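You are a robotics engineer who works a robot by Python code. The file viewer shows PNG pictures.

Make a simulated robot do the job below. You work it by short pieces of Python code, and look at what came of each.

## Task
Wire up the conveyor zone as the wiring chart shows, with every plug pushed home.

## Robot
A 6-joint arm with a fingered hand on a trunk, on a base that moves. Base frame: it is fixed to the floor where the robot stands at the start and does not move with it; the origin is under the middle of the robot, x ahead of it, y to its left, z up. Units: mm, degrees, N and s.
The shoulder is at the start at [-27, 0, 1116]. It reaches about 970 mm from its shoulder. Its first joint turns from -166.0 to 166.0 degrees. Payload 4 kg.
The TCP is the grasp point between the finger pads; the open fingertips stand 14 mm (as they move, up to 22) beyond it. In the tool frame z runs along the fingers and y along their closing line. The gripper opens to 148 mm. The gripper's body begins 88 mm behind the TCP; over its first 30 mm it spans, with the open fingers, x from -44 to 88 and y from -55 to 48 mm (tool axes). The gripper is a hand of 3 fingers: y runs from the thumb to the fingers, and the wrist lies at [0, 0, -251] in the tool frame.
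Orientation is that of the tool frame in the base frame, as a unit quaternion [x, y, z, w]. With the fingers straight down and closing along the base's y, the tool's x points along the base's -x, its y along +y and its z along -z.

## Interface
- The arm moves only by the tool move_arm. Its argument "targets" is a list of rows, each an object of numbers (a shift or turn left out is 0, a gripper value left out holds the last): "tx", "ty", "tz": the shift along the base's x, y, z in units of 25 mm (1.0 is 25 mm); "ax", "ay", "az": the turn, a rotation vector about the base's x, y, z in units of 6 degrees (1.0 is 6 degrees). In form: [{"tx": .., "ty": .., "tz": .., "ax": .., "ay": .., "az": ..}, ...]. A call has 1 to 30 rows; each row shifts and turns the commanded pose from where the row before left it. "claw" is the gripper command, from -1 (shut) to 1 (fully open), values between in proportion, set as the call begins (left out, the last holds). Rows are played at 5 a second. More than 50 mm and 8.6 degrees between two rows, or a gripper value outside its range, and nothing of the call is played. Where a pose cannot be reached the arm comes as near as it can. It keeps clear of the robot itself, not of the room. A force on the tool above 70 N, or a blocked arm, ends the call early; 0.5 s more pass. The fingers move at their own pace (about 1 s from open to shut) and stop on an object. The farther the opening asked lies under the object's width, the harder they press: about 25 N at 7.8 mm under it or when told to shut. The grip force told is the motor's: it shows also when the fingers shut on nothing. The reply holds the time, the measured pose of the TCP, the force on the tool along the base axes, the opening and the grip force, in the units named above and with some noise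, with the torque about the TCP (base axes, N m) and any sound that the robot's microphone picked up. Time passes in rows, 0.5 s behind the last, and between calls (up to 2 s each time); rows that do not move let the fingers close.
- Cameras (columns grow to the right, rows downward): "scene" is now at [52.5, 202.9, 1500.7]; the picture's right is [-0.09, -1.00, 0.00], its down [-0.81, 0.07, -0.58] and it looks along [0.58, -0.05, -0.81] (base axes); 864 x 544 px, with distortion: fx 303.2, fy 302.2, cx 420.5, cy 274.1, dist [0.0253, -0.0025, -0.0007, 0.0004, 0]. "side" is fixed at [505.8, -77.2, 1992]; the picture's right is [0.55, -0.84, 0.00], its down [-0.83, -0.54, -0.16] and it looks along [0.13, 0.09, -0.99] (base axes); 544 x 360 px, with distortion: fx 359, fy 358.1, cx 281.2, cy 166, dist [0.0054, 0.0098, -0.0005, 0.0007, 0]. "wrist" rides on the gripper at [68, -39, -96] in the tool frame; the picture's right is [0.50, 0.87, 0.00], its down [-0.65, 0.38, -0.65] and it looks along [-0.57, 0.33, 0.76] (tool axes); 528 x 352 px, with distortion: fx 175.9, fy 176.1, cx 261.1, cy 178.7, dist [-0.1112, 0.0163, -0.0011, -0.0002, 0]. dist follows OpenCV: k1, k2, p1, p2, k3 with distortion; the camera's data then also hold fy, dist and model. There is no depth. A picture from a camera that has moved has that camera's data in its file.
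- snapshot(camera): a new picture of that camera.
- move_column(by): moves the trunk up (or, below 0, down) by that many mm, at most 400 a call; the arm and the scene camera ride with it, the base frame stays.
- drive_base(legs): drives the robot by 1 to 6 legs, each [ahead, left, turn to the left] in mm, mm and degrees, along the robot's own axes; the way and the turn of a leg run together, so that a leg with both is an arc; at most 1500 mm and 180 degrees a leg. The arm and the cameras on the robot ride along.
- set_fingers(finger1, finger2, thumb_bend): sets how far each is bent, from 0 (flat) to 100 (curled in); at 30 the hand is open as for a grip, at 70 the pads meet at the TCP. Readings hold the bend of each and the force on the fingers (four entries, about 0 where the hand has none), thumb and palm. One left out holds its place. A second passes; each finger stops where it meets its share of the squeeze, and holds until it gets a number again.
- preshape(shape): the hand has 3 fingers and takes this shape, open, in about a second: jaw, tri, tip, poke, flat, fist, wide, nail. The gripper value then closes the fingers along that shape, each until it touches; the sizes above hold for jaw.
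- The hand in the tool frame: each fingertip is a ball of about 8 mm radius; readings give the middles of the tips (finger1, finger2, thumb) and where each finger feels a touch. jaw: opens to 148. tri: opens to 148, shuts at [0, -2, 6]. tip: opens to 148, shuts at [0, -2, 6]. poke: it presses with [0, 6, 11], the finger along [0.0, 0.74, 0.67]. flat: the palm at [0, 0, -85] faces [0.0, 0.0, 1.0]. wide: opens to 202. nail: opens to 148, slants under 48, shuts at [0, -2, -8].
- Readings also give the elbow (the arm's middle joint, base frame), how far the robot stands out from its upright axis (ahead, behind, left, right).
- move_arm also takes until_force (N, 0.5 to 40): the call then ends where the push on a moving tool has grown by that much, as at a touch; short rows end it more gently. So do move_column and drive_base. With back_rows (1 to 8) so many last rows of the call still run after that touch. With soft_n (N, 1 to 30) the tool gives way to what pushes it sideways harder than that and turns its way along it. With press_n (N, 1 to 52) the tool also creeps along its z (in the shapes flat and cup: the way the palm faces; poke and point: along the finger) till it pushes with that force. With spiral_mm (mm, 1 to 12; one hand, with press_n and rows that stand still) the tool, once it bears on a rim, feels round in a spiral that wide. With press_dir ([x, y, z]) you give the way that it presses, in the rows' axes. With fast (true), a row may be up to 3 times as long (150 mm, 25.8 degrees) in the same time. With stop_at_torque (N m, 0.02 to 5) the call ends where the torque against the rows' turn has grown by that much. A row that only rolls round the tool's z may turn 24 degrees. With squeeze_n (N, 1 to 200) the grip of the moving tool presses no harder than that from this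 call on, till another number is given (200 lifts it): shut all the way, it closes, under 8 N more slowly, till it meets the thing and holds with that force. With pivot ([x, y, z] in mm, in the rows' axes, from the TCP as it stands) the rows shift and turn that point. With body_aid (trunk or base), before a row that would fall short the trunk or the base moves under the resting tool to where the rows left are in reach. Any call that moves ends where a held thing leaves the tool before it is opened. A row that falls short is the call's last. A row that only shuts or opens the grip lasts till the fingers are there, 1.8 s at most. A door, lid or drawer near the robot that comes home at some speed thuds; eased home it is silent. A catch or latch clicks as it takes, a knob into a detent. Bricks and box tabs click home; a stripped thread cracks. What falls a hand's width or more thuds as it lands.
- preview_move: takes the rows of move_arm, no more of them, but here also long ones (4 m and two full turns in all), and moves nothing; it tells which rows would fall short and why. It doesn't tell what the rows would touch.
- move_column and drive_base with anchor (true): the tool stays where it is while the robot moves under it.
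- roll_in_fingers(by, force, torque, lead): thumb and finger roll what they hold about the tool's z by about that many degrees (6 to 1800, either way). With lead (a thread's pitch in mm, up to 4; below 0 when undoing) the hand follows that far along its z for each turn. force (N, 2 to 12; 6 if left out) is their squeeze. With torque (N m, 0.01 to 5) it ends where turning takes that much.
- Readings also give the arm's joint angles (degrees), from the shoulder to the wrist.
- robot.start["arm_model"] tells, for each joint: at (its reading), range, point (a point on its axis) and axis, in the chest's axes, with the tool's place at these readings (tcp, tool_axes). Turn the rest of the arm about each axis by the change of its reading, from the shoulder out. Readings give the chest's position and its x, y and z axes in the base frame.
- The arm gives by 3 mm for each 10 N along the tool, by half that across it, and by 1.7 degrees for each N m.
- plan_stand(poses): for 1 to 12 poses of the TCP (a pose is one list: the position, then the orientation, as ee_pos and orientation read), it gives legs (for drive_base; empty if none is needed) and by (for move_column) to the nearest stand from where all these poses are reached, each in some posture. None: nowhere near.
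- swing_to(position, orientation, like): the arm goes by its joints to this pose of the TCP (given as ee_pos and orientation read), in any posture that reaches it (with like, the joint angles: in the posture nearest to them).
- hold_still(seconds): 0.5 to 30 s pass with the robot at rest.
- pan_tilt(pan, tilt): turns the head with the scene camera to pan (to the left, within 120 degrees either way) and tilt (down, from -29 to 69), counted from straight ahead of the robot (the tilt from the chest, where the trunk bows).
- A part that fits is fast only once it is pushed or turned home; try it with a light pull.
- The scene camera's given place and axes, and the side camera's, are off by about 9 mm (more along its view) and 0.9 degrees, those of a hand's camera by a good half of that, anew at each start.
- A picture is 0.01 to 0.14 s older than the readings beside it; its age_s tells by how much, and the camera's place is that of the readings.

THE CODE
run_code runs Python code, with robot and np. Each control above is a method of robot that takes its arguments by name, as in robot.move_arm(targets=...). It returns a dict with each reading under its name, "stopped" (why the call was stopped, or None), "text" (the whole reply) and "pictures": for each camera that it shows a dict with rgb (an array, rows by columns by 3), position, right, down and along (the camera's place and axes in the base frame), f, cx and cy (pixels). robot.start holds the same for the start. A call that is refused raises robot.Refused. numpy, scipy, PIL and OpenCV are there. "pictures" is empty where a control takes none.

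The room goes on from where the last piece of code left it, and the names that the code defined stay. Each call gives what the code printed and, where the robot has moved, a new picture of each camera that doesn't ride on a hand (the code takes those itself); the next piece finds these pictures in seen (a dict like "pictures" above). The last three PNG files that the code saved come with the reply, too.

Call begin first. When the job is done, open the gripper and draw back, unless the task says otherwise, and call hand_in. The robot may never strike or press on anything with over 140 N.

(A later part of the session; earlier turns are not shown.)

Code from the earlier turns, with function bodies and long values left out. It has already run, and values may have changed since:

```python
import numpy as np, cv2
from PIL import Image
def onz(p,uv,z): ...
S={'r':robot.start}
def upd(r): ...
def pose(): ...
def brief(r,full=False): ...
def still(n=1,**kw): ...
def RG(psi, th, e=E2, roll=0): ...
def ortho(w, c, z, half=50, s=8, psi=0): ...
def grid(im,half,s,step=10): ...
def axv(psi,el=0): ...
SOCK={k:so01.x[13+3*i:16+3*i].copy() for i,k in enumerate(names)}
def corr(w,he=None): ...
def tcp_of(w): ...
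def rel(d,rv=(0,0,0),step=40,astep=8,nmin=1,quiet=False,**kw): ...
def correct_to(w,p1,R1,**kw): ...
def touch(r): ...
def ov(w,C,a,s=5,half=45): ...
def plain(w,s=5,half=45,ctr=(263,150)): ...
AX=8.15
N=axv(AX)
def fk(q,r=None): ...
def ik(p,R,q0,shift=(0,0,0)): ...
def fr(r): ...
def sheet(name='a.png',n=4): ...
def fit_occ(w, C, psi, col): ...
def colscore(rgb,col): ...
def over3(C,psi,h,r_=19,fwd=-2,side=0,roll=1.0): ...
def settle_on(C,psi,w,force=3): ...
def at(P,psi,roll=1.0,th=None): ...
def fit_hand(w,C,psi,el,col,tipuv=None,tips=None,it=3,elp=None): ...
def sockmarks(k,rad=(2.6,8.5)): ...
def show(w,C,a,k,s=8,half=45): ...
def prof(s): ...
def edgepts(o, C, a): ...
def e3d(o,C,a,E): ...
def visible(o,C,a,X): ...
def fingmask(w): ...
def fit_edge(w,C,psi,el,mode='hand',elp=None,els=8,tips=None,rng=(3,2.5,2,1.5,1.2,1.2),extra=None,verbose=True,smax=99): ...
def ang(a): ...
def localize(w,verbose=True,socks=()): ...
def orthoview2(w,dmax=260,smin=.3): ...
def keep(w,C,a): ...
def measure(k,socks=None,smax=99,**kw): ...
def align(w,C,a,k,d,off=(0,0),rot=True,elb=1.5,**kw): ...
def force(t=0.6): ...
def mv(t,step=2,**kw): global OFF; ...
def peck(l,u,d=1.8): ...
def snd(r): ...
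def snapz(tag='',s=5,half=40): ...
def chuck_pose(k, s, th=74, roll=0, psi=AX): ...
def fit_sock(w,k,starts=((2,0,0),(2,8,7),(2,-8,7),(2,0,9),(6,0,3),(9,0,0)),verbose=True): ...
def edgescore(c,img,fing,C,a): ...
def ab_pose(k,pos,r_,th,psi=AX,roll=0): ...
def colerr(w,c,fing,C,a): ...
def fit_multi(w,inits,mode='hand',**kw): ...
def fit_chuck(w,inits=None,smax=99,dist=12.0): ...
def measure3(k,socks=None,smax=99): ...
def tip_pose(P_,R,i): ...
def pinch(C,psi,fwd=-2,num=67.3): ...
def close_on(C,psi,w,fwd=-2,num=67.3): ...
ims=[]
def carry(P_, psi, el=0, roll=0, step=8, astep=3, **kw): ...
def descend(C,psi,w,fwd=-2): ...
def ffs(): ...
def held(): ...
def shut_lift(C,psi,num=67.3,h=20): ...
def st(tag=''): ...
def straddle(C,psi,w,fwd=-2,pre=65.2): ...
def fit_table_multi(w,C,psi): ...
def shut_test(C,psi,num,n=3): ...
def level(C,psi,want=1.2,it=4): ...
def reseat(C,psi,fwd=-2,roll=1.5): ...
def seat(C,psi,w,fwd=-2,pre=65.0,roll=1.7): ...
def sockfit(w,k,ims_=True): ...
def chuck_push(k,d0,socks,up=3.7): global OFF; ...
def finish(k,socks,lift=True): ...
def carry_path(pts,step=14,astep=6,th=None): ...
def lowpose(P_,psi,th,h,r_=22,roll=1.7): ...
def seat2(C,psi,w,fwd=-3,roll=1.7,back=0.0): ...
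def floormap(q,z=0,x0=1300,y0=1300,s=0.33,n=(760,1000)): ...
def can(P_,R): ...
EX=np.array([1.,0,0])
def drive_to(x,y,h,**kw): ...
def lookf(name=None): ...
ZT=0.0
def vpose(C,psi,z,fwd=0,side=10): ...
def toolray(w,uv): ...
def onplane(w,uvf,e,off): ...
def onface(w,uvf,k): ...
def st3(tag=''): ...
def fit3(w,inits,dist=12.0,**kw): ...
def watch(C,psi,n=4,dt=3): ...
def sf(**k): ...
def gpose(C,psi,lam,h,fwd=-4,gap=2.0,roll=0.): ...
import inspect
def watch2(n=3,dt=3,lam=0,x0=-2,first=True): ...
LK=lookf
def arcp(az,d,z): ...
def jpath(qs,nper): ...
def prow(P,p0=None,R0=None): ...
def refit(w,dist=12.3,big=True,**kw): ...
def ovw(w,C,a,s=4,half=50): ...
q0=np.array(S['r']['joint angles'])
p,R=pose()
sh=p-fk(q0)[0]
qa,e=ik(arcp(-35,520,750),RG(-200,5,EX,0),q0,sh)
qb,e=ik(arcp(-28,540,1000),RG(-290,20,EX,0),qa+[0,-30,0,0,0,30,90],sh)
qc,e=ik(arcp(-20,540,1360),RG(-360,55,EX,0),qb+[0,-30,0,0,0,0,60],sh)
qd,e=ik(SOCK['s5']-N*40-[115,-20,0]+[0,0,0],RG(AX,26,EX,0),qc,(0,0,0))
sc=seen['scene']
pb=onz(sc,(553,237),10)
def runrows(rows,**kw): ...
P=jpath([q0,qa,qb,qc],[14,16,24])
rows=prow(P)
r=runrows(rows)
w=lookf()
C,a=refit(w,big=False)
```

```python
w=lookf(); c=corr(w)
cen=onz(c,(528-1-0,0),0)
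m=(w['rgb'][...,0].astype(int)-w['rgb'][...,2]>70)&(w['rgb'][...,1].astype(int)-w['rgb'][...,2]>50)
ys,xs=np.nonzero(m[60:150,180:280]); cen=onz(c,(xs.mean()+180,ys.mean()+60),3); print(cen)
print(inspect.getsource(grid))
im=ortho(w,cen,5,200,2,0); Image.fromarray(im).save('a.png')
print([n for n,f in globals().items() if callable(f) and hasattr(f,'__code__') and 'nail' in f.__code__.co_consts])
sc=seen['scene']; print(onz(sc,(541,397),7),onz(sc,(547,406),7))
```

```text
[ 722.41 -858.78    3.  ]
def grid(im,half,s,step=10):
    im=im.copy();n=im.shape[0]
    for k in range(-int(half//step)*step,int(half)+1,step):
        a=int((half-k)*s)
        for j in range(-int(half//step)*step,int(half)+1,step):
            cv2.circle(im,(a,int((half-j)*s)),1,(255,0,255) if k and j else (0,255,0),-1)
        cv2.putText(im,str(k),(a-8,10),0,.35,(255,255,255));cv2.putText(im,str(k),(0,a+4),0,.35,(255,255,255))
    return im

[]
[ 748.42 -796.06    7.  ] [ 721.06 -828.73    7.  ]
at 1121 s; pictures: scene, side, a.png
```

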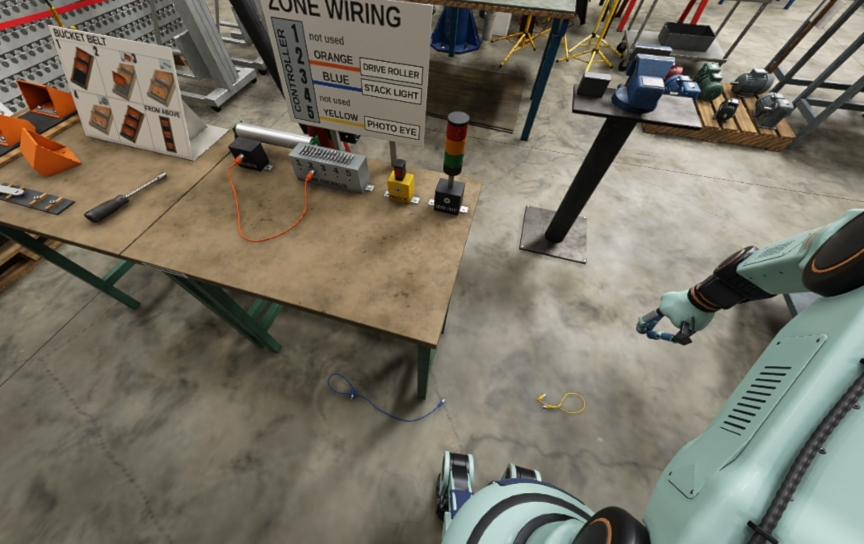

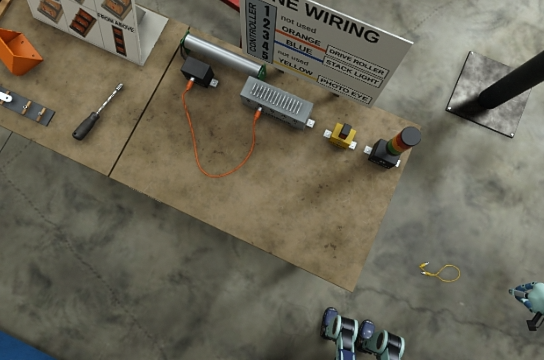

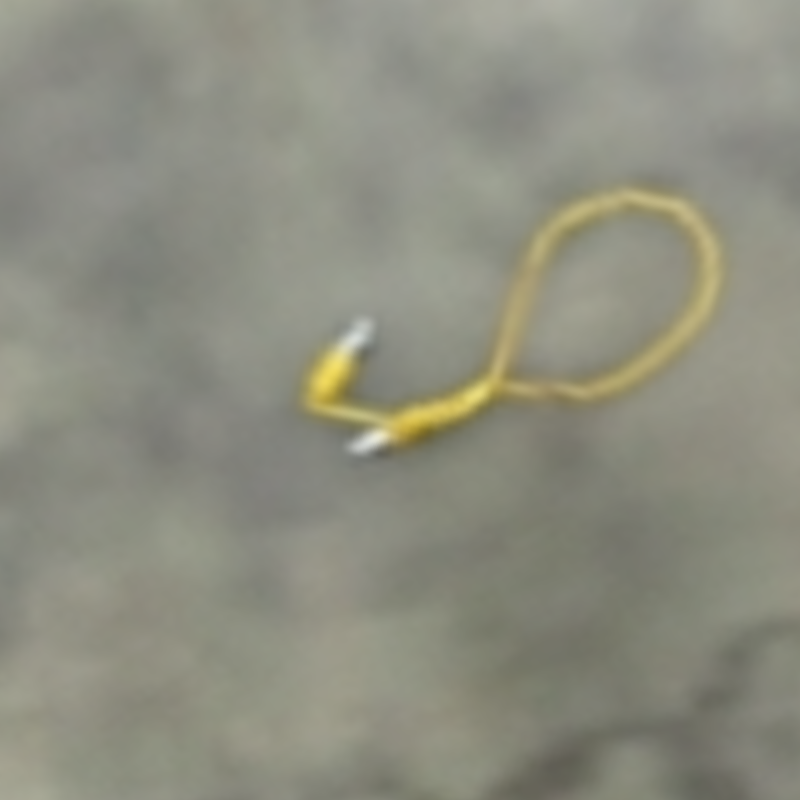

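```python
q0=np.array(S['r']['joint angles']); p,R=pose(); sh=p-fk(q0)[0]; b=np.array(S['r']['robot x, y, heading'])
qa,e=ik(arcp(-8,430,620),RG(b[2]-31,0,EX,0),[0,60,0,90,0,20,120],sh); print(qa.round(0),e)
P=jpath([q0,qa],[26]); print([tuple(pp.round(0)) for pp,RR in P[::5]])
r=runrows(prow(P)); brief(r,True)
upd(robot.pan_tilt(pan=-25,tilt=55))
q=robot.snapshot(camera='scene')['pictures']['scene']; Image.fromarray(floormap(q,0,1500,500,.4,(800,900))).save('a.png')
```

```text
[  6.  62.   0. 101.   6.   9. 109.] 4.889890511029133e-13
[(np.float64(735.0), np.float64(-813.0), np.float64(791.0)), (np.float64(732.0), np.float64(-768.0), np.float64(751.0)), (np.float64(722.0), np.float64(-724.0), np.float64(714.0)), (np.float64(708.0), np.float64(-680.0), np.float64(679.0)), (np.float64(687.0), np.float64(-637.0), np.float64(648.0)), (np.float64(662.0), np.float64(-597.0), np.float64(620.0))]
t 1126.9 pos [661.6, -597.1, 622.6] q [0.99, -0.14, -0.001, -0.001] F [0.5, 0.6, 0.2] T [0.01, 0.01, -0.03] w 1.7 gf 0.1 stop None
   bend [69.0, 70.0, 69.0] ff [0.1, 0.1, 0.1, 0.0, 0.1, 0.0] tips [[7.4, 5.1, 5.7], [-7.8, 5.3, 5.8], [0.1, -10.6, 5.9]] J [6.7, 61.8, 0.0, 100.9, 7.4, 9.3, 106.9]
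at 1128 s; pictures: scene, side, a.png
```

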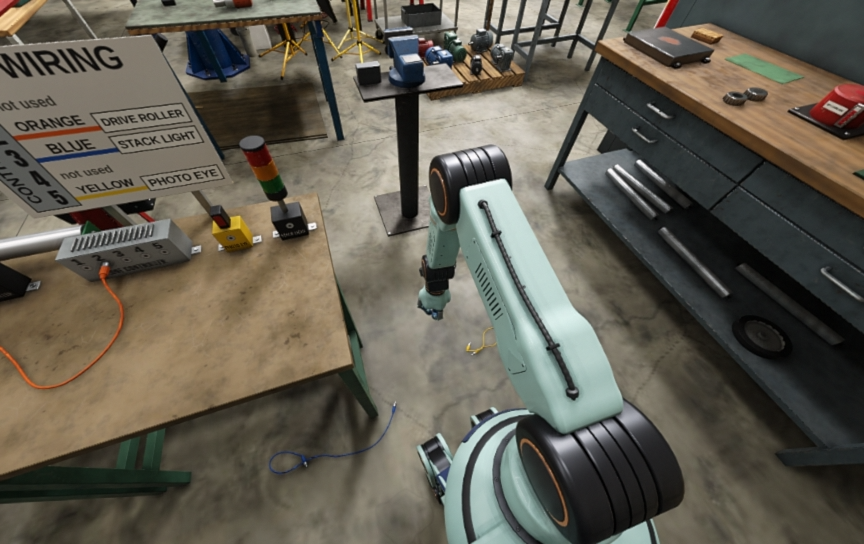

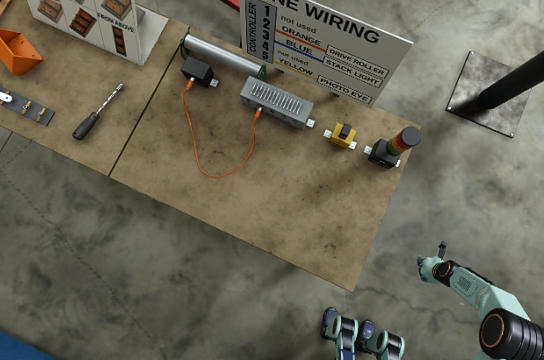

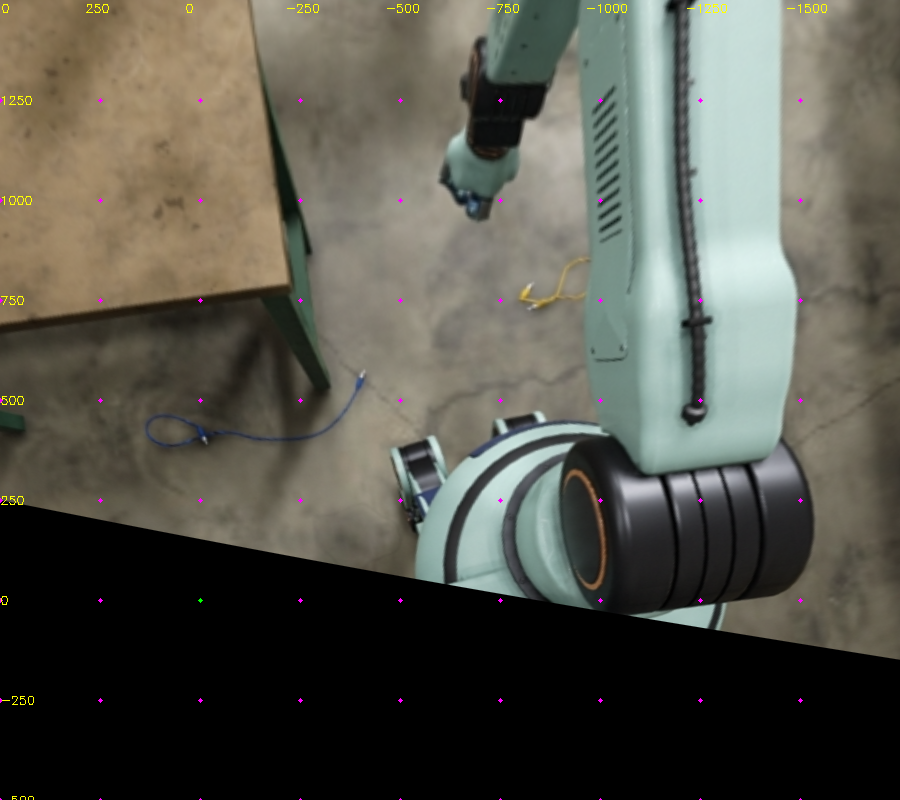

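```python
print(onz(q,(548,188),0),onz(q,(780,462),0))
drive_to(355,-822,0)
r=upd(robot.move_column(by=-267)); brief(r,True); print(r['robot x, y, heading'],r['trunk travel left (down, up)'])
upd(robot.pan_tilt(pan=-5,tilt=60))
w=lookf('w.png'); Image.fromarray(grid(ortho(w,(735,-826),7,100,4,0),100,4,20)).save('a.png')
```

```text
[ 1866.66 -1731.89     0.  ] [   71.66 -1936.54     0.  ]
base [355.1, -827.7, 0.2] None None
t 1135.5 pos [781.2, -880.1, 356.0] q [0.964, -0.264, 0.0, -0.001] F [-0.9, -0.5, 0.7] T [-0.02, -0.01, 0.02] w 1.7 gf 0.1 stop None
   bend [69.0, 70.0, 69.0] ff [0.1, 0.0, 0.0, 0.0, 0.1, 0.0] tips [[7.4, 5.1, 5.7], [-7.8, 5.3, 5.8], [0.1, -10.6, 5.9]] J [6.7, 55.7, 0.0, 103.6, 15.4, 7.0, 99.0]
[355.1, -827.8, 0.2] [0.0, 317.0]
at 1137 s; pictures: scene, side, w.png, a.png
```

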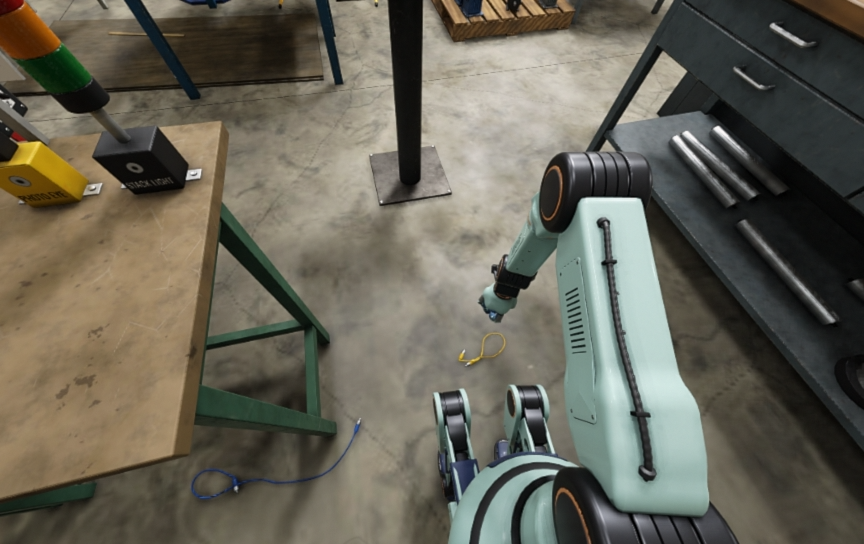

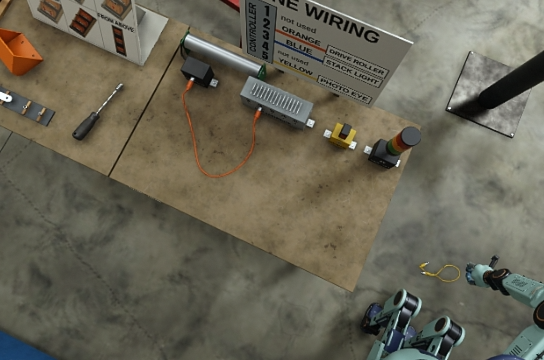

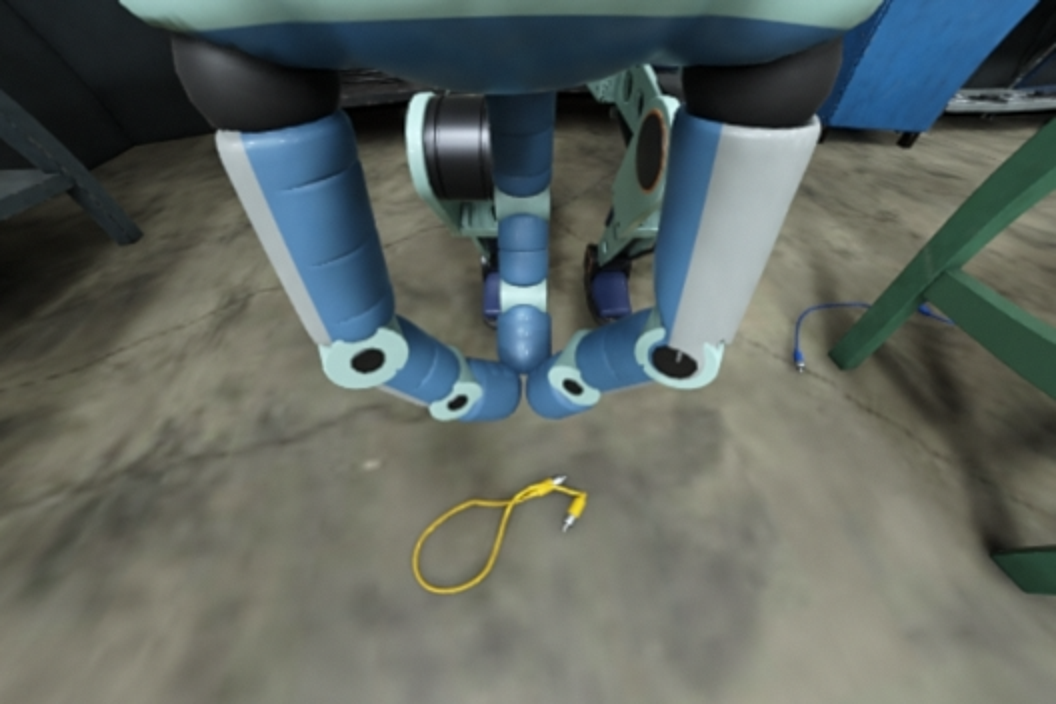

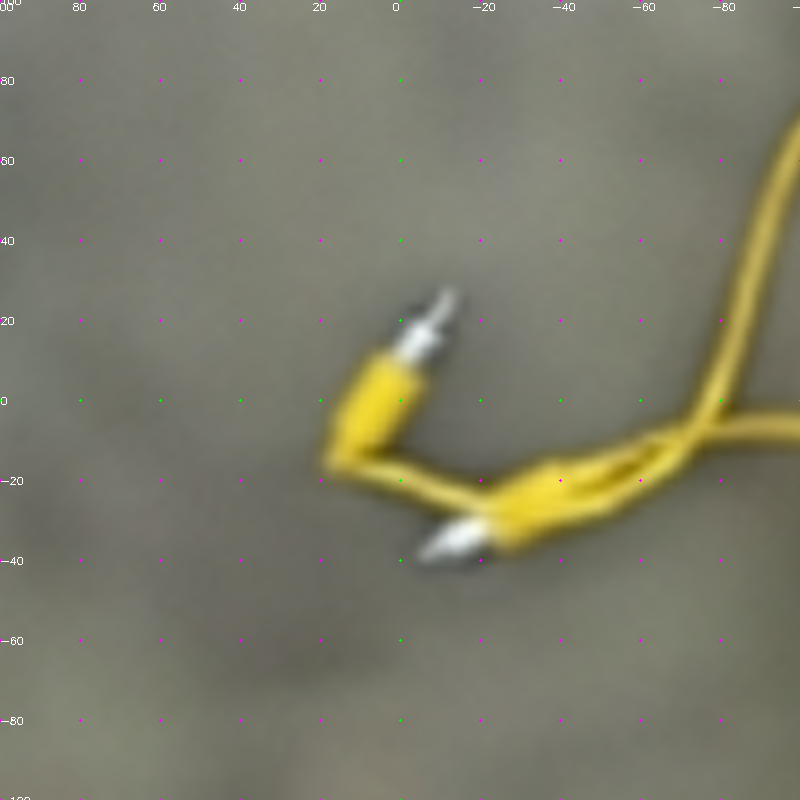

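```python
sf(finger1=69.5,finger2=69.5,thumb_bend=57)
q0=np.array(S['r']['joint angles']); p,R=pose(); sh=p-fk(q0)[0]; b=np.array(S['r']['robot x, y, heading'])
C=np.array([734,-820,7.3]); psi=-33
for ro in (3,):
  for h in (150,30,0):
    p1,R1=gpose(C,psi,0,h,fwd=6,gap=1,roll=ro); qa,e=ik(p1,R1,q0,sh); print(h,p1.round(0),qa.round(0),e)
```

```text
{'finger1': 69.5, 'finger2': 69.5, 'thumb_bend': 57} [69.0, 70.0, 56.0] [[7.4, 5.1, 5.7], [-7.8, 5.3, 5.8], [-0.4, -33.1, 4.6]] [0.  0.1 0. ]
150 [ 733. -833.  165.] [  2.  84.   0.  85. 147.   6. -26.] 6.030477474984845e-13
30 [ 733. -833.   45.] [  2. 105.   0.  54.  32.   6.  89.] 4.0294488443894003e-13
0 [ 733. -833.   15.] [  2. 113.   0.  41.  17.  11. 105.] 5.116761780395015e-13
at 1138 s; pictures: scene, side
```

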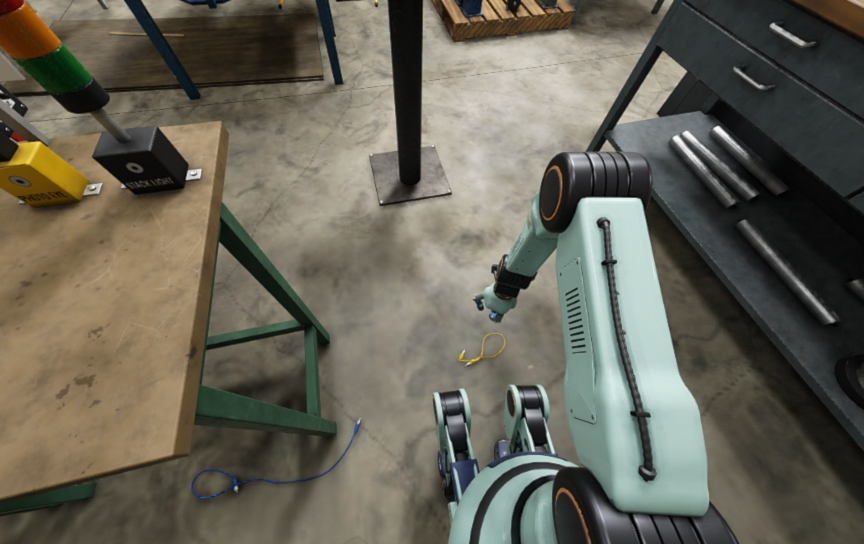

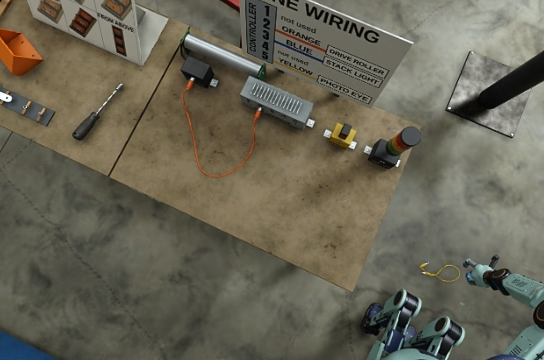

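```python
p1,R1=gpose(C,psi,0,25,fwd=6,gap=1,roll=3); qa,e=ik(p1,R1,[2,105,0,54,30,8,90],sh)
P=jpath([q0,qa],[14]); print([tuple(pp.round(0)) for pp,RR in P[::3]])
r=runrows(prow(P)); brief(r,True)
w=lookf(); C,a=fit_table_multi(w,C,psi); C,a=fit_table_multi(w,C,ang(a)[0]); psi=ang(a)[0]
Image.fromarray(np.hstack([ov(w,C,a,6,50),plain(w,3,100)])).save('a.png')
```

```text
[(np.float64(787.0), np.float64(-878.0), np.float64(333.0)), (np.float64(797.0), np.float64(-870.0), np.float64(262.0)), (np.float64(793.0), np.float64(-859.0), np.float64(191.0)), (np.float64(776.0), np.float64(-848.0), np.float64(122.0)), (np.float64(746.0), np.float64(-836.0), np.float64(59.0))]
t 1141.3 pos [732.6, -833.4, 40.3] q [0.958, -0.285, 0.006, -0.026] F [-0.4, -0.4, 0.1] T [0.0, -0.01, -0.01] w 24.1 gf 0.0 stop None
   bend [69.0, 70.0, 56.0] ff [0.1, 0.0, 0.1, 0.1, 0.0, 0.1] tips [[7.4, 5.1, 5.7], [-7.8, 5.3, 5.8], [0.5, -33.3, 5.8]] J [2.2, 106.5, 0.0, 52.4, 29.7, 6.5, 91.6]
   scores [1.54, 1.53, 1.53, 1.48, 1.33, 1.32]
C [ 735.53 -823.32    7.25] psi -36.1 el -0.0 tips axial [-2.3  4. ] dist [31.1, 37.9] up [27.3 29.4] n 185 rms 0.31 sd [0.1 0.1 0.1 0.3 0.2]
   scores [1.56, 1.54, 1.54, 1.54, 1.54, 1.51]
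C [ 735.56 -823.35    7.25] psi -36.1 el -0.0 tips axial [-2.4  3.9] dist [31.1, 37.9] up [27.3 29.4] n 185 rms 0.29 sd [0.1 0.1 0.1 0.3 0.2]
at 1142 s; pictures: scene, side, a.png
```

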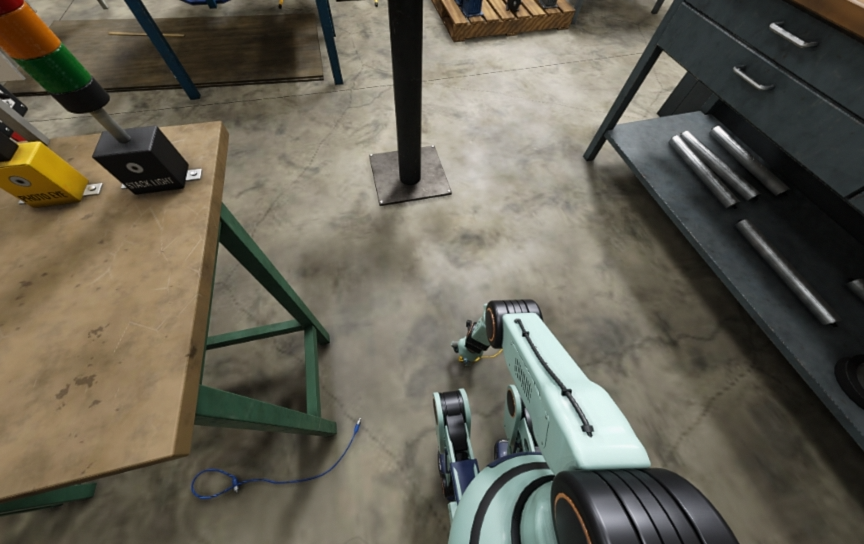

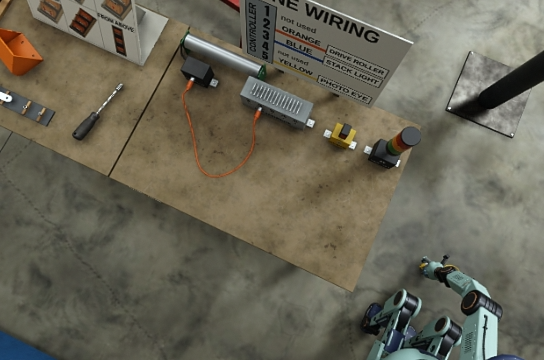

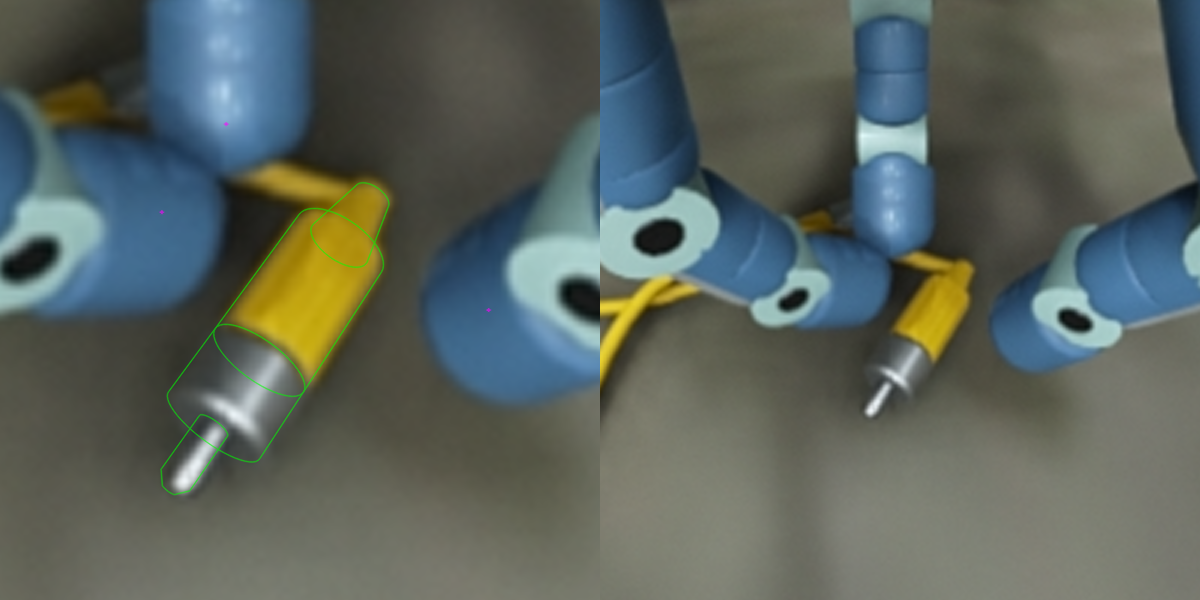

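```python
def rep(w,C,a):
    p,R=tcp_of(w); Tw=p+R.apply(w['tips']); print('   axial',((Tw-C)@a).round(1),'left',((Tw-C)@axv(ang(a)[0]+90)).round(1),'z',(Tw[:,2]-ZT).round(1))
def vdown(w,C,psi,lam,fwd,roll,gap=1.0,h=3.0):
    p1,R1=gpose(C,psi,lam,h,fwd=fwd,gap=gap,roll=roll)
    correct_to(w,p1,R1,step=8,quiet=True); still(1)
    F0=np.array(upd(robot.hold_still(seconds=.6))['mean force']); print('ff',ffs())
    if ffs()[:2].max()<.7:
      for i in range(9):
        rel([0,0,-.7],quiet=True); r=upd(robot.hold_still(seconds=.5)); F=np.array(r['mean force'])-F0; print(r['ee_pos'],F.round(2),ffs())
        if F[2]>1.2 or ffs()[:2].max()>.7: break
    w=LK(); st3('down'); C,a=fit_table_multi(w,C,psi); rep(w,C,a); ims.append(ovw(w,C,a))
    return w,C,a
ims.clear(); w,C,a=vdown(w,C,psi,0,5,3); psi=ang(a)[0]; sheet('a.png',1)
```

```text
ff [0.  0.  0.1]
[733.1, -833.7, 17.9] [-0.04  0.35  0.31] [0.1 0.  0.1]
[731.7, -834.9, 16.0] [ 0.18 -0.22  0.  ] [0. 0. 0.]
[731.9, -834.6, 15.7] [ 0.09 -0.25 -0.25] [0.1 0.  0.1]
[732.0, -834.6, 15.4] [ 0.25 -0.33  2.11] [2. 0. 0.]
down 1148.1 F [0.6, -1.0, 4.7] ff [4.1 0.  0.1] bend [69.0, 70.0, 56.0] tips [[7.4, 5.1, 5.7], [-8.1, 4.8, 5.1], [0.5, -33.3, 5.8]] z [ 9.7 10.4 11.6] None
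   scores [1.67, 1.66, 1.66, 1.65, 1.47, 1.2]
C [ 736.15 -823.53    7.25] psi -33.9 el -0.0 tips axial [-3.2  6.7] dist [14.5, 24.1] up [3.4 4.7] n 154 rms 0.34 sd [0.1 0.1 0.1 0.3 0.2]
   axial [12.3 -3.2  6.7] left [-14.9 -14.1  23.7] z [10.  10.6 11.9]
at 1148 s; pictures: scene, side, a.png
```

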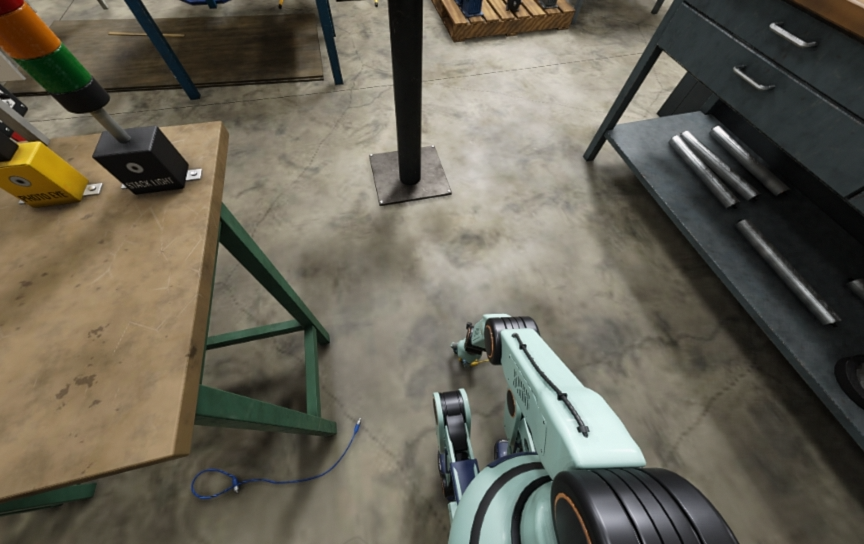

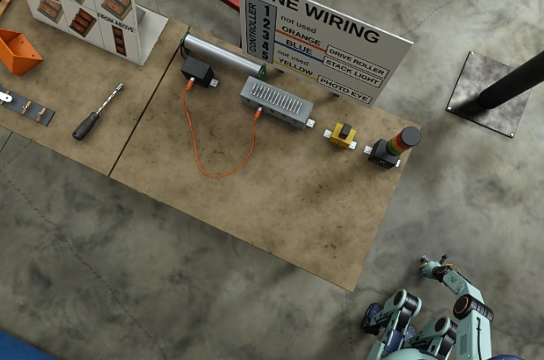

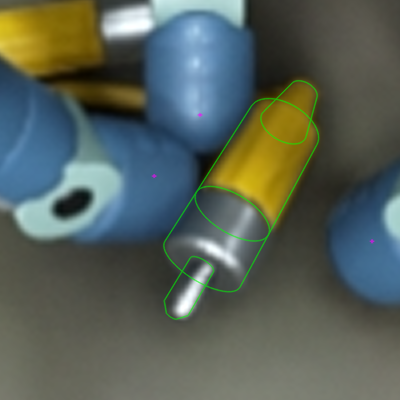

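```python
print(touch(S['r'])); sf(thumb_bend=69); st3('closed'); print(touch(S['r']))
ims.clear(); still(3); w,C,a=watch2(1,lam=0,x0=-5)
rel([0,0,20],step=5); w=lookf(); st3(); print(touch(S['r'])); C,a=refit(w,big=False); ims.append(ovw(w,C,a)); sheet('a.png',2); w0=w
```

```text
['touch: [[4.2, 8.1, 15.3], -, -]']
{'thumb_bend': 69} [67.0, 67.0, 69.0] [[8.2, 9.9, 6.8], [-9.6, 8.9, 6.8], [0.6, -15.2, 7.6]] [16.3  6.8 21.5]
closed 1149.4 F [3.0, 3.5, 7.1] ff [16.3  6.8 21.5] bend [67.0, 67.0, 69.0] tips [[8.2, 9.9, 6.8], [-9.6, 8.9, 6.8], [0.6, -15.2, 7.6]] z [9.  8.9 9.6] None
['touch: [[8.4, 7.2, 10.4], [-10.1, 3.8, 7.8], [-0.7, -9.3, 8.4]]']
hold 1150.6 F [3.5, 3.5, 5.0] ff [15.   9.  25.4] bend [67.0, 67.0, 68.0] tips [[8.2, 9.9, 6.8], [-9.6, 9.6, 4.8], [0.6, -15.2, 7.6]] z [10.1 12.  10.7] None
   scores [1.44, 1.44, 1.44, 1.44, 1.44, 1.44]
C [ 732.91 -827.44    9.71] psi -38.9 el -1.9 tips axial [-2.5  6.5] dist [13.0, 12.8] up [2.8 1.4] n 97 rms 0.34 sd [0.8 0.2 1.1 0.6 1.1]
   in tool [-6.6 -2.8  8.3] lam 2.0 yaw -2.9 axial [15.3 -2.5  6.5] above [2.  3.4 0.9]
t 1151.8 pos [732.4, -834.4, 33.9] q [0.951, -0.309, 0.009, -0.025] F [-0.3, 0.2, 0.2] T [-0.02, 0.02, 0.02] w 10.5 gf 22.1 stop None
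 1152.3 F [0.5, -0.1, 0.6] ff [13.4  9.2 22.1] bend [67.0, 67.0, 69.0] tips [[8.2, 9.9, 6.8], [-9.6, 9.6, 4.8], [0.6, -15.2, 7.6]] z [26.7 28.7 27.2] None
['touch: [[8.2, 6.3, 8.5], [-8.5, 3.6, 8.3], [0.5, -8.9, 9.2]]']
   scores [1.55, 1.51, 1.51]
C [ 729.16 -828.09   24.41] psi -39.6 el -1.7 tips axial [-1.6  7.1] dist [13.0, 13.6] up [4.4 2.9] n 102 rms 0.37 sd [0.7 0.2 1.  0.5 1. ]
   in tool [-7.4 -2.3  9.8] lam 1.6 yaw -3.5 axial [16.2 -1.6  7.1] above [3.5 5.  2.5]
at 1152 s; pictures: scene, side, a.png
```

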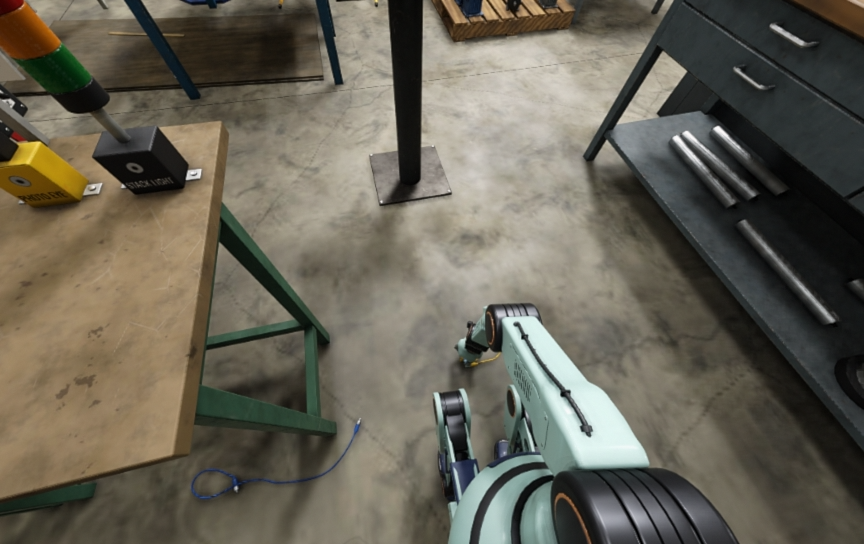

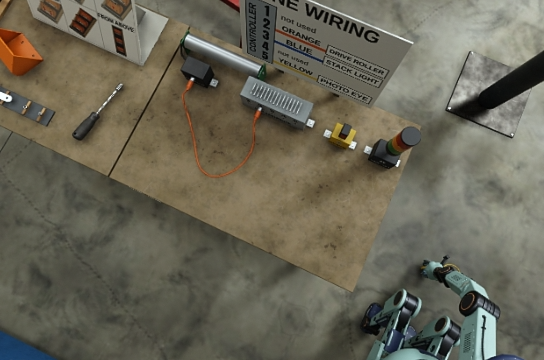

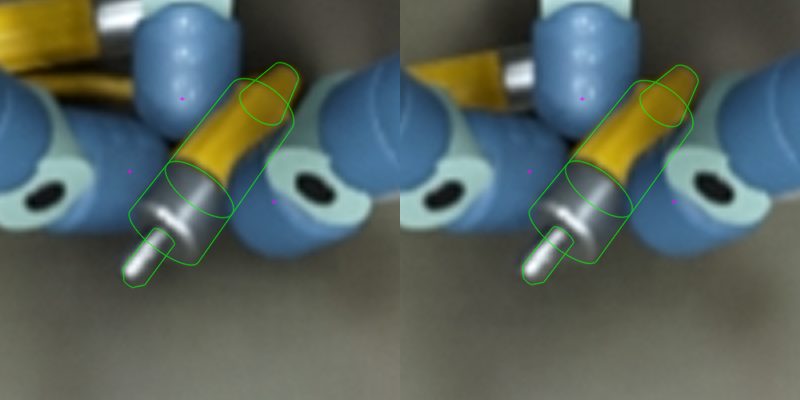

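```python
q0=np.array(S['r']['joint angles']); p,R=pose(); sh=p-fk(q0)[0]
qa,e=ik(np.array([800,-860,380.]),RG(-30,5,EX,0),[6.7,55.7,0,103.6,15.4,12,99],sh); print(qa.round(0))
r=runrows(prow(jpath([q0,qa],[24]))); brief(r,True)
ims.clear(); ims.append(plain(w0,6,35,(265,152)))
for i in range(3):
    w=lookf(); print(S['r']['time_s'],ffs(),touch(S['r'])); ims.append(plain(w,6,35,(265,152)))
    if i<2: upd(robot.hold_still(seconds=5))
sheet('a.png',4)
```

```text
[  3.  52.   0. 107. -30.   3. 147.]
t 1157.5 pos [801.7, -860.4, 381.3] q [0.965, -0.257, 0.041, 0.011] F [-0.3, -0.9, -0.3] T [0.01, -0.02, 0.02] w 10.2 gf 22.4 stop None
   bend [67.0, 67.0, 69.0] ff [13.2, 9.1, 0.0, 0.0, 22.0, 0.0] tips [[8.2, 9.9, 6.8], [-9.6, 9.6, 4.8], [0.0, -13.8, 6.6]] J [2.9, 52.1, 0.0, 106.6, -27.8, 3.3, 144.9]
1158.2 [13.2  9.1 22.1] ['touch: [[8.0, 5.0, 8.7], [-9.4, 4.7, 8.0], [0.2, -9.2, 8.9]]']
1164.1 [13.2  9.  22.1] ['touch: [[8.1, 4.3, 8.2], [-8.5, 3.7, 7.7], [-0.6, -9.5, 8.6]]']
1169.7 [13.2  9.2 22. ] ['touch: [[7.2, 5.1, 7.9], [-9.7, 3.9, 7.7], [0.5, -9.2, 9.6]]']
at 1170 s; pictures: scene, side, a.png
```

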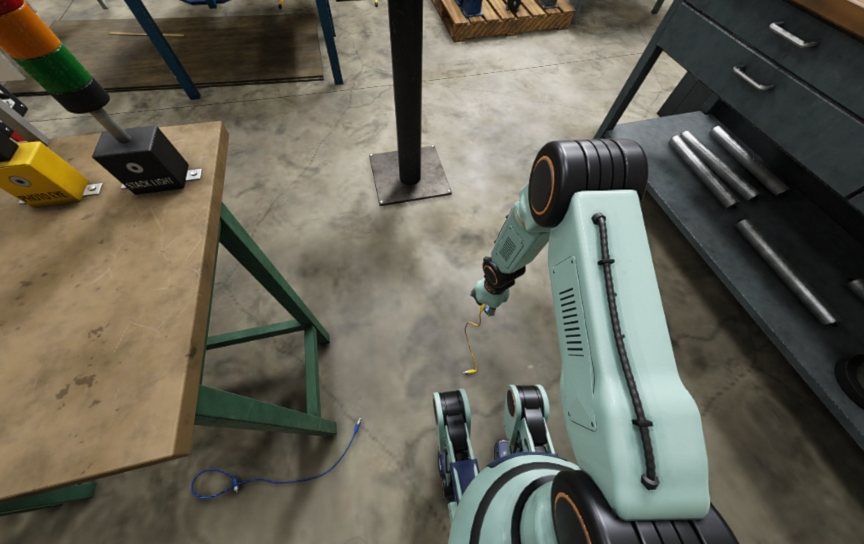

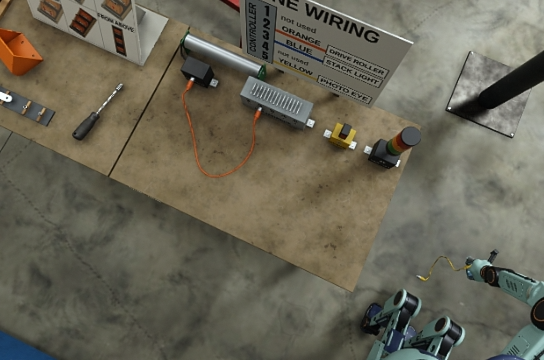

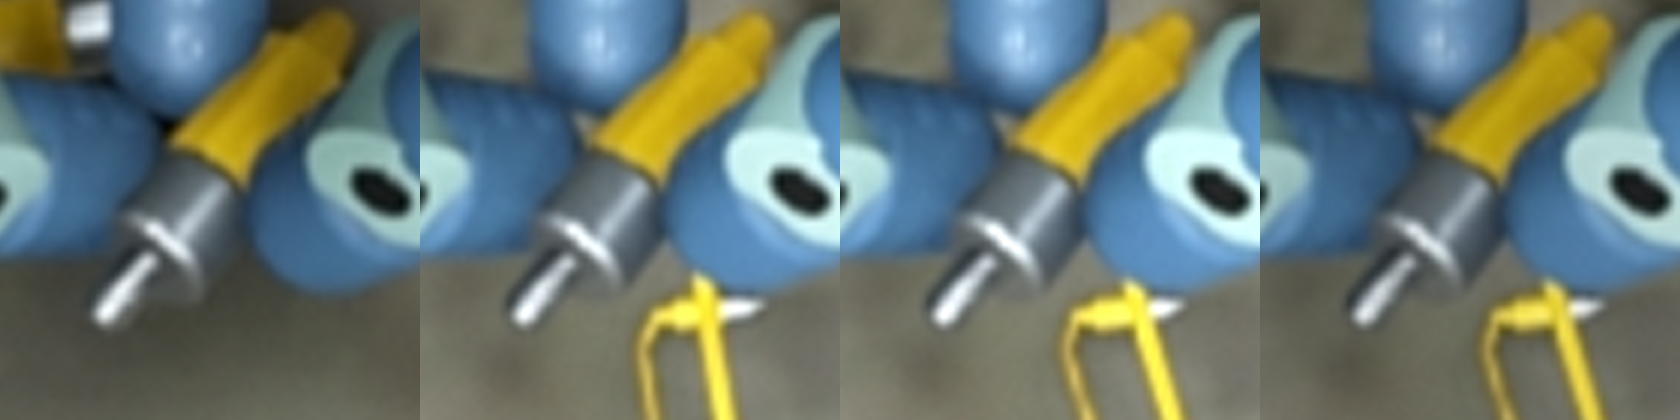

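```python
q0=np.array(S['r']['joint angles']); p,R=pose(); sh=p-fk(q0)[0]
qa,e=ik(np.array([850,-860,480.]),RG(-15,8,EX,0),[4,45,0,106,0,15,105],sh); print(qa.round(0))
r=runrows(prow(jpath([q0,qa],[12]))); brief(r,True)
r=upd(robot.move_column(by=267)); brief(r,True)
ims.clear(); w=lookf(); print(S['r']['time_s'],ffs(),touch(S['r'])); ims.append(plain(w,6,35,(265,152)))
q0=np.array(S['r']['joint angles']); p,R=pose(); sh=p-fk(q0)[0]; b=np.array(S['r']['robot x, y, heading'])
qb,e=ik(arcp(-15,520,1340),RG(0,50,EX,0),[20,-11,0,97,10,33,80],sh); print(qb.round(0),e)
P=jpath([q0,qb],[28]); print([tuple(pp.round(0).astype(int).tolist()) for pp,RR in P[::4]])
rows=prow(P); print(robot.preview_move(targets=rows[:30])['text']); sheet('a.png',1)
```

```text
[  3.  40.   0. 107.  -5.  11. 107.]
t 1172.5 pos [848.4, -860.4, 479.3] q [0.989, -0.132, 0.071, 0.011] F [0.0, -0.4, -0.2] T [-0.02, 0.01, 0.02] w 10.2 gf 22.6 stop None
   bend [67.0, 67.0, 69.0] ff [13.1, 9.0, 0.0, 0.0, 21.9, 0.0] tips [[8.2, 9.9, 6.8], [-9.6, 9.6, 4.8], [0.0, -13.8, 6.6]] J [2.8, 39.8, 0.0, 107.3, -6.7, 11.2, 109.2]
t 1176.5 pos [848.6, -861.1, 746.5] q [0.989, -0.132, 0.071, 0.011] F [-0.6, 0.4, -1.0] T [-0.01, -0.02, -0.01] w 10.1 gf 22.1 stop None
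   bend [67.0, 67.0, 69.0] ff [13.2, 9.0, 0.0, 0.0, 21.8, 0.0] tips [[8.2, 9.9, 6.8], [-9.6, 9.6, 4.8], [0.0, -13.8, 6.6]] J [2.8, 46.4, 0.0, 104.2, -6.7, 13.5, 109.0]
1177.2 [13.2  9.  21.8] ['touch: [[8.3, 4.6, 7.9], [-9.0, 3.7, 8.0], [0.6, -9.0, 8.8]]']
[ 26. -11.   0.  98.  33.  42.  50.] 2.5696130537720656e-13
[(859, -868, 765), (891, -897, 844), (911, -923, 927), (920, -945, 1013), (918, -961, 1101), (905, -969, 1190), (882, -968, 1277)]
every row is in reach
fingertips at the last pose, as now bent (base frame): [[869.0, -970.0, 1342.0], [856.0, -969.0, 1329.0], [863.0, -946.0, 1336.0]]
at 1178 s; pictures: scene, side, a.png
```

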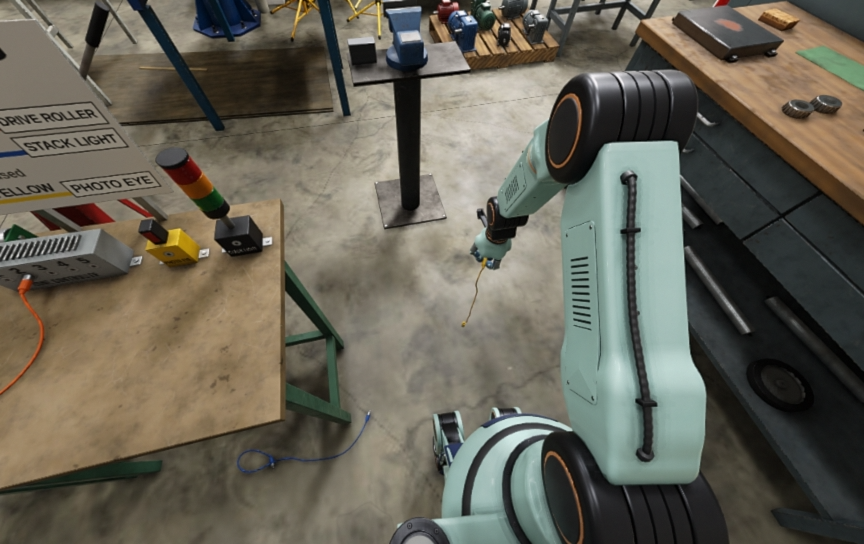

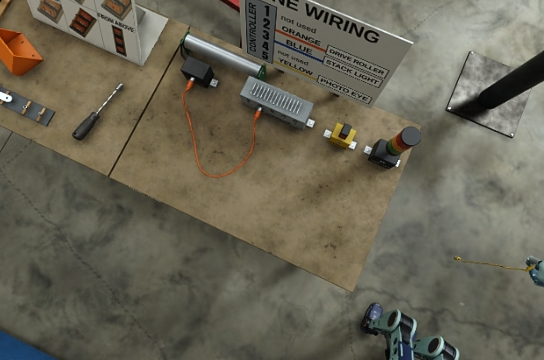

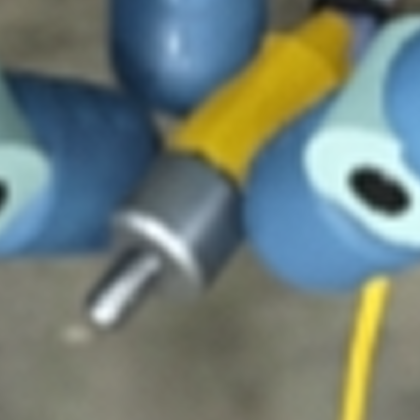

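```python
qb,e=ik(arcp(-8,490,1370),RG(0,50,EX,0),qb,sh); print(qb.round(0),e)
r=runrows(prow(jpath([q0,qb],[30]))); brief(r,True)
ims.clear(); w=lookf(); print(S['r']['time_s'],ffs(),touch(S['r'])); ims.append(plain(w,6,35,(265,152)))
if ffs().min()>6:
    drive_to(60,-790,0); print(S['r']['stands out'])
    w=lookf(); print(S['r']['time_s'],ffs(),touch(S['r'])); ims.append(plain(w,6,35,(265,152)))
upd(robot.pan_tilt(pan=5,tilt=50)); sheet('a.png',2)
```

```text
[ 15. -16.   0.  98.  19.  42.  68.] 7.07625767264488e-10
t 1186.5 pos [841.0, -893.4, 1369.7] q [0.907, 0.003, 0.422, -0.002] F [0.9, 0.7, -1.1] T [-0.02, 0.0, 0.0] w 10.0 gf 21.7 stop None
   bend [67.0, 67.0, 69.0] ff [12.9, 9.1, 0.0, 0.0, 21.9, 0.0] tips [[8.2, 9.9, 6.8], [-9.6, 9.6, 4.8], [-0.2, -13.0, 7.2]] J [14.9, -16.2, 0.0, 98.1, 19.1, 42.7, 67.7]
1187.2 [13.   8.9 21.9] ['touch: [[7.3, 5.1, 8.3], [-9.2, 3.7, 8.2], [0.0, -8.8, 8.0]]']
base [61.0, -787.5, 0.1] None None
[509.0, 284.0, 340.0, 260.0]
1190.6 [13.   9.1 21.9] ['touch: [[7.4, 4.7, 8.5], [-9.8, 4.4, 8.2], [0.1, -8.5, 7.2]]']
at 1192 s; pictures: scene, side, a.png
```

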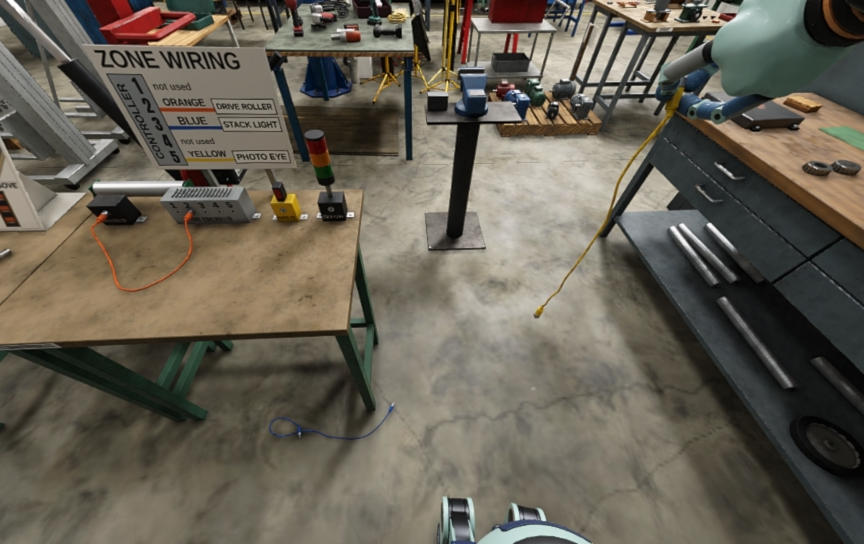

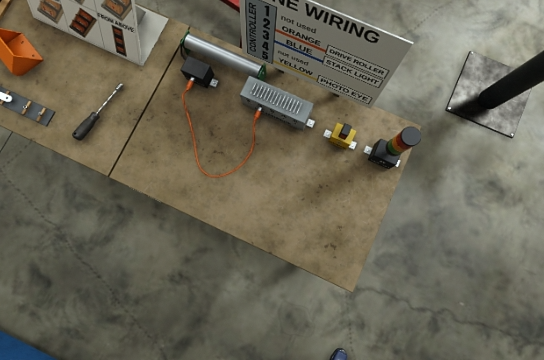

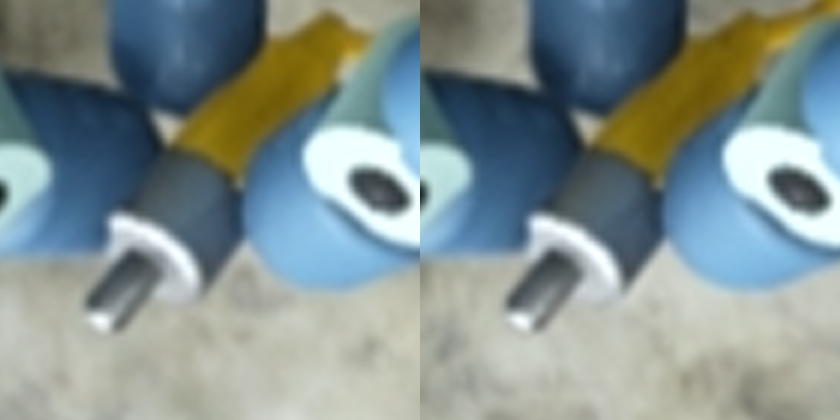

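```python
ims.clear()
drive_to(40,-400,0); print(ffs())
drive_to(40,-20,0); print(ffs())
drive_to(115,-10,0)
upd(robot.pan_tilt(pan=-15,tilt=45))
w=lookf(); print(S['r']['time_s'],ffs(),touch(S['r'])); ims.append(plain(w,6,35,(265,152))); sheet('a.png',1); brief(S['r'],True)
```

```text
base [41.4, -400.9, 0.4] None None
[13.   9.1 21.8]
base [38.0, -22.3, -0.2] None None
[13.1  9.  21.9]
base [117.4, -10.6, -0.0] None None
1206.4 [12.9  9.1 22. ] ['touch: [[7.6, 5.3, 7.4], [-9.1, 4.3, 8.0], [0.6, -9.2, 7.6]]']
t 1206.4 pos [607.1, -76.9, 1369.7] q [0.906, 0.001, 0.423, -0.002] F [-0.2, 0.2, -0.8] T [0.03, -0.02, 0.01] w 10.1 gf 22.5 stop None
   bend [67.0, 67.0, 69.0] ff [12.9, 9.1, 0.1, 0.0, 22.0, 0.0] tips [[8.2, 9.9, 6.8], [-9.6, 9.6, 4.8], [-0.2, -13.0, 7.2]] J [15.0, -16.2, 0.0, 98.2, 19.3, 42.5, 67.4]
at 1206 s; pictures: scene, side, a.png
```

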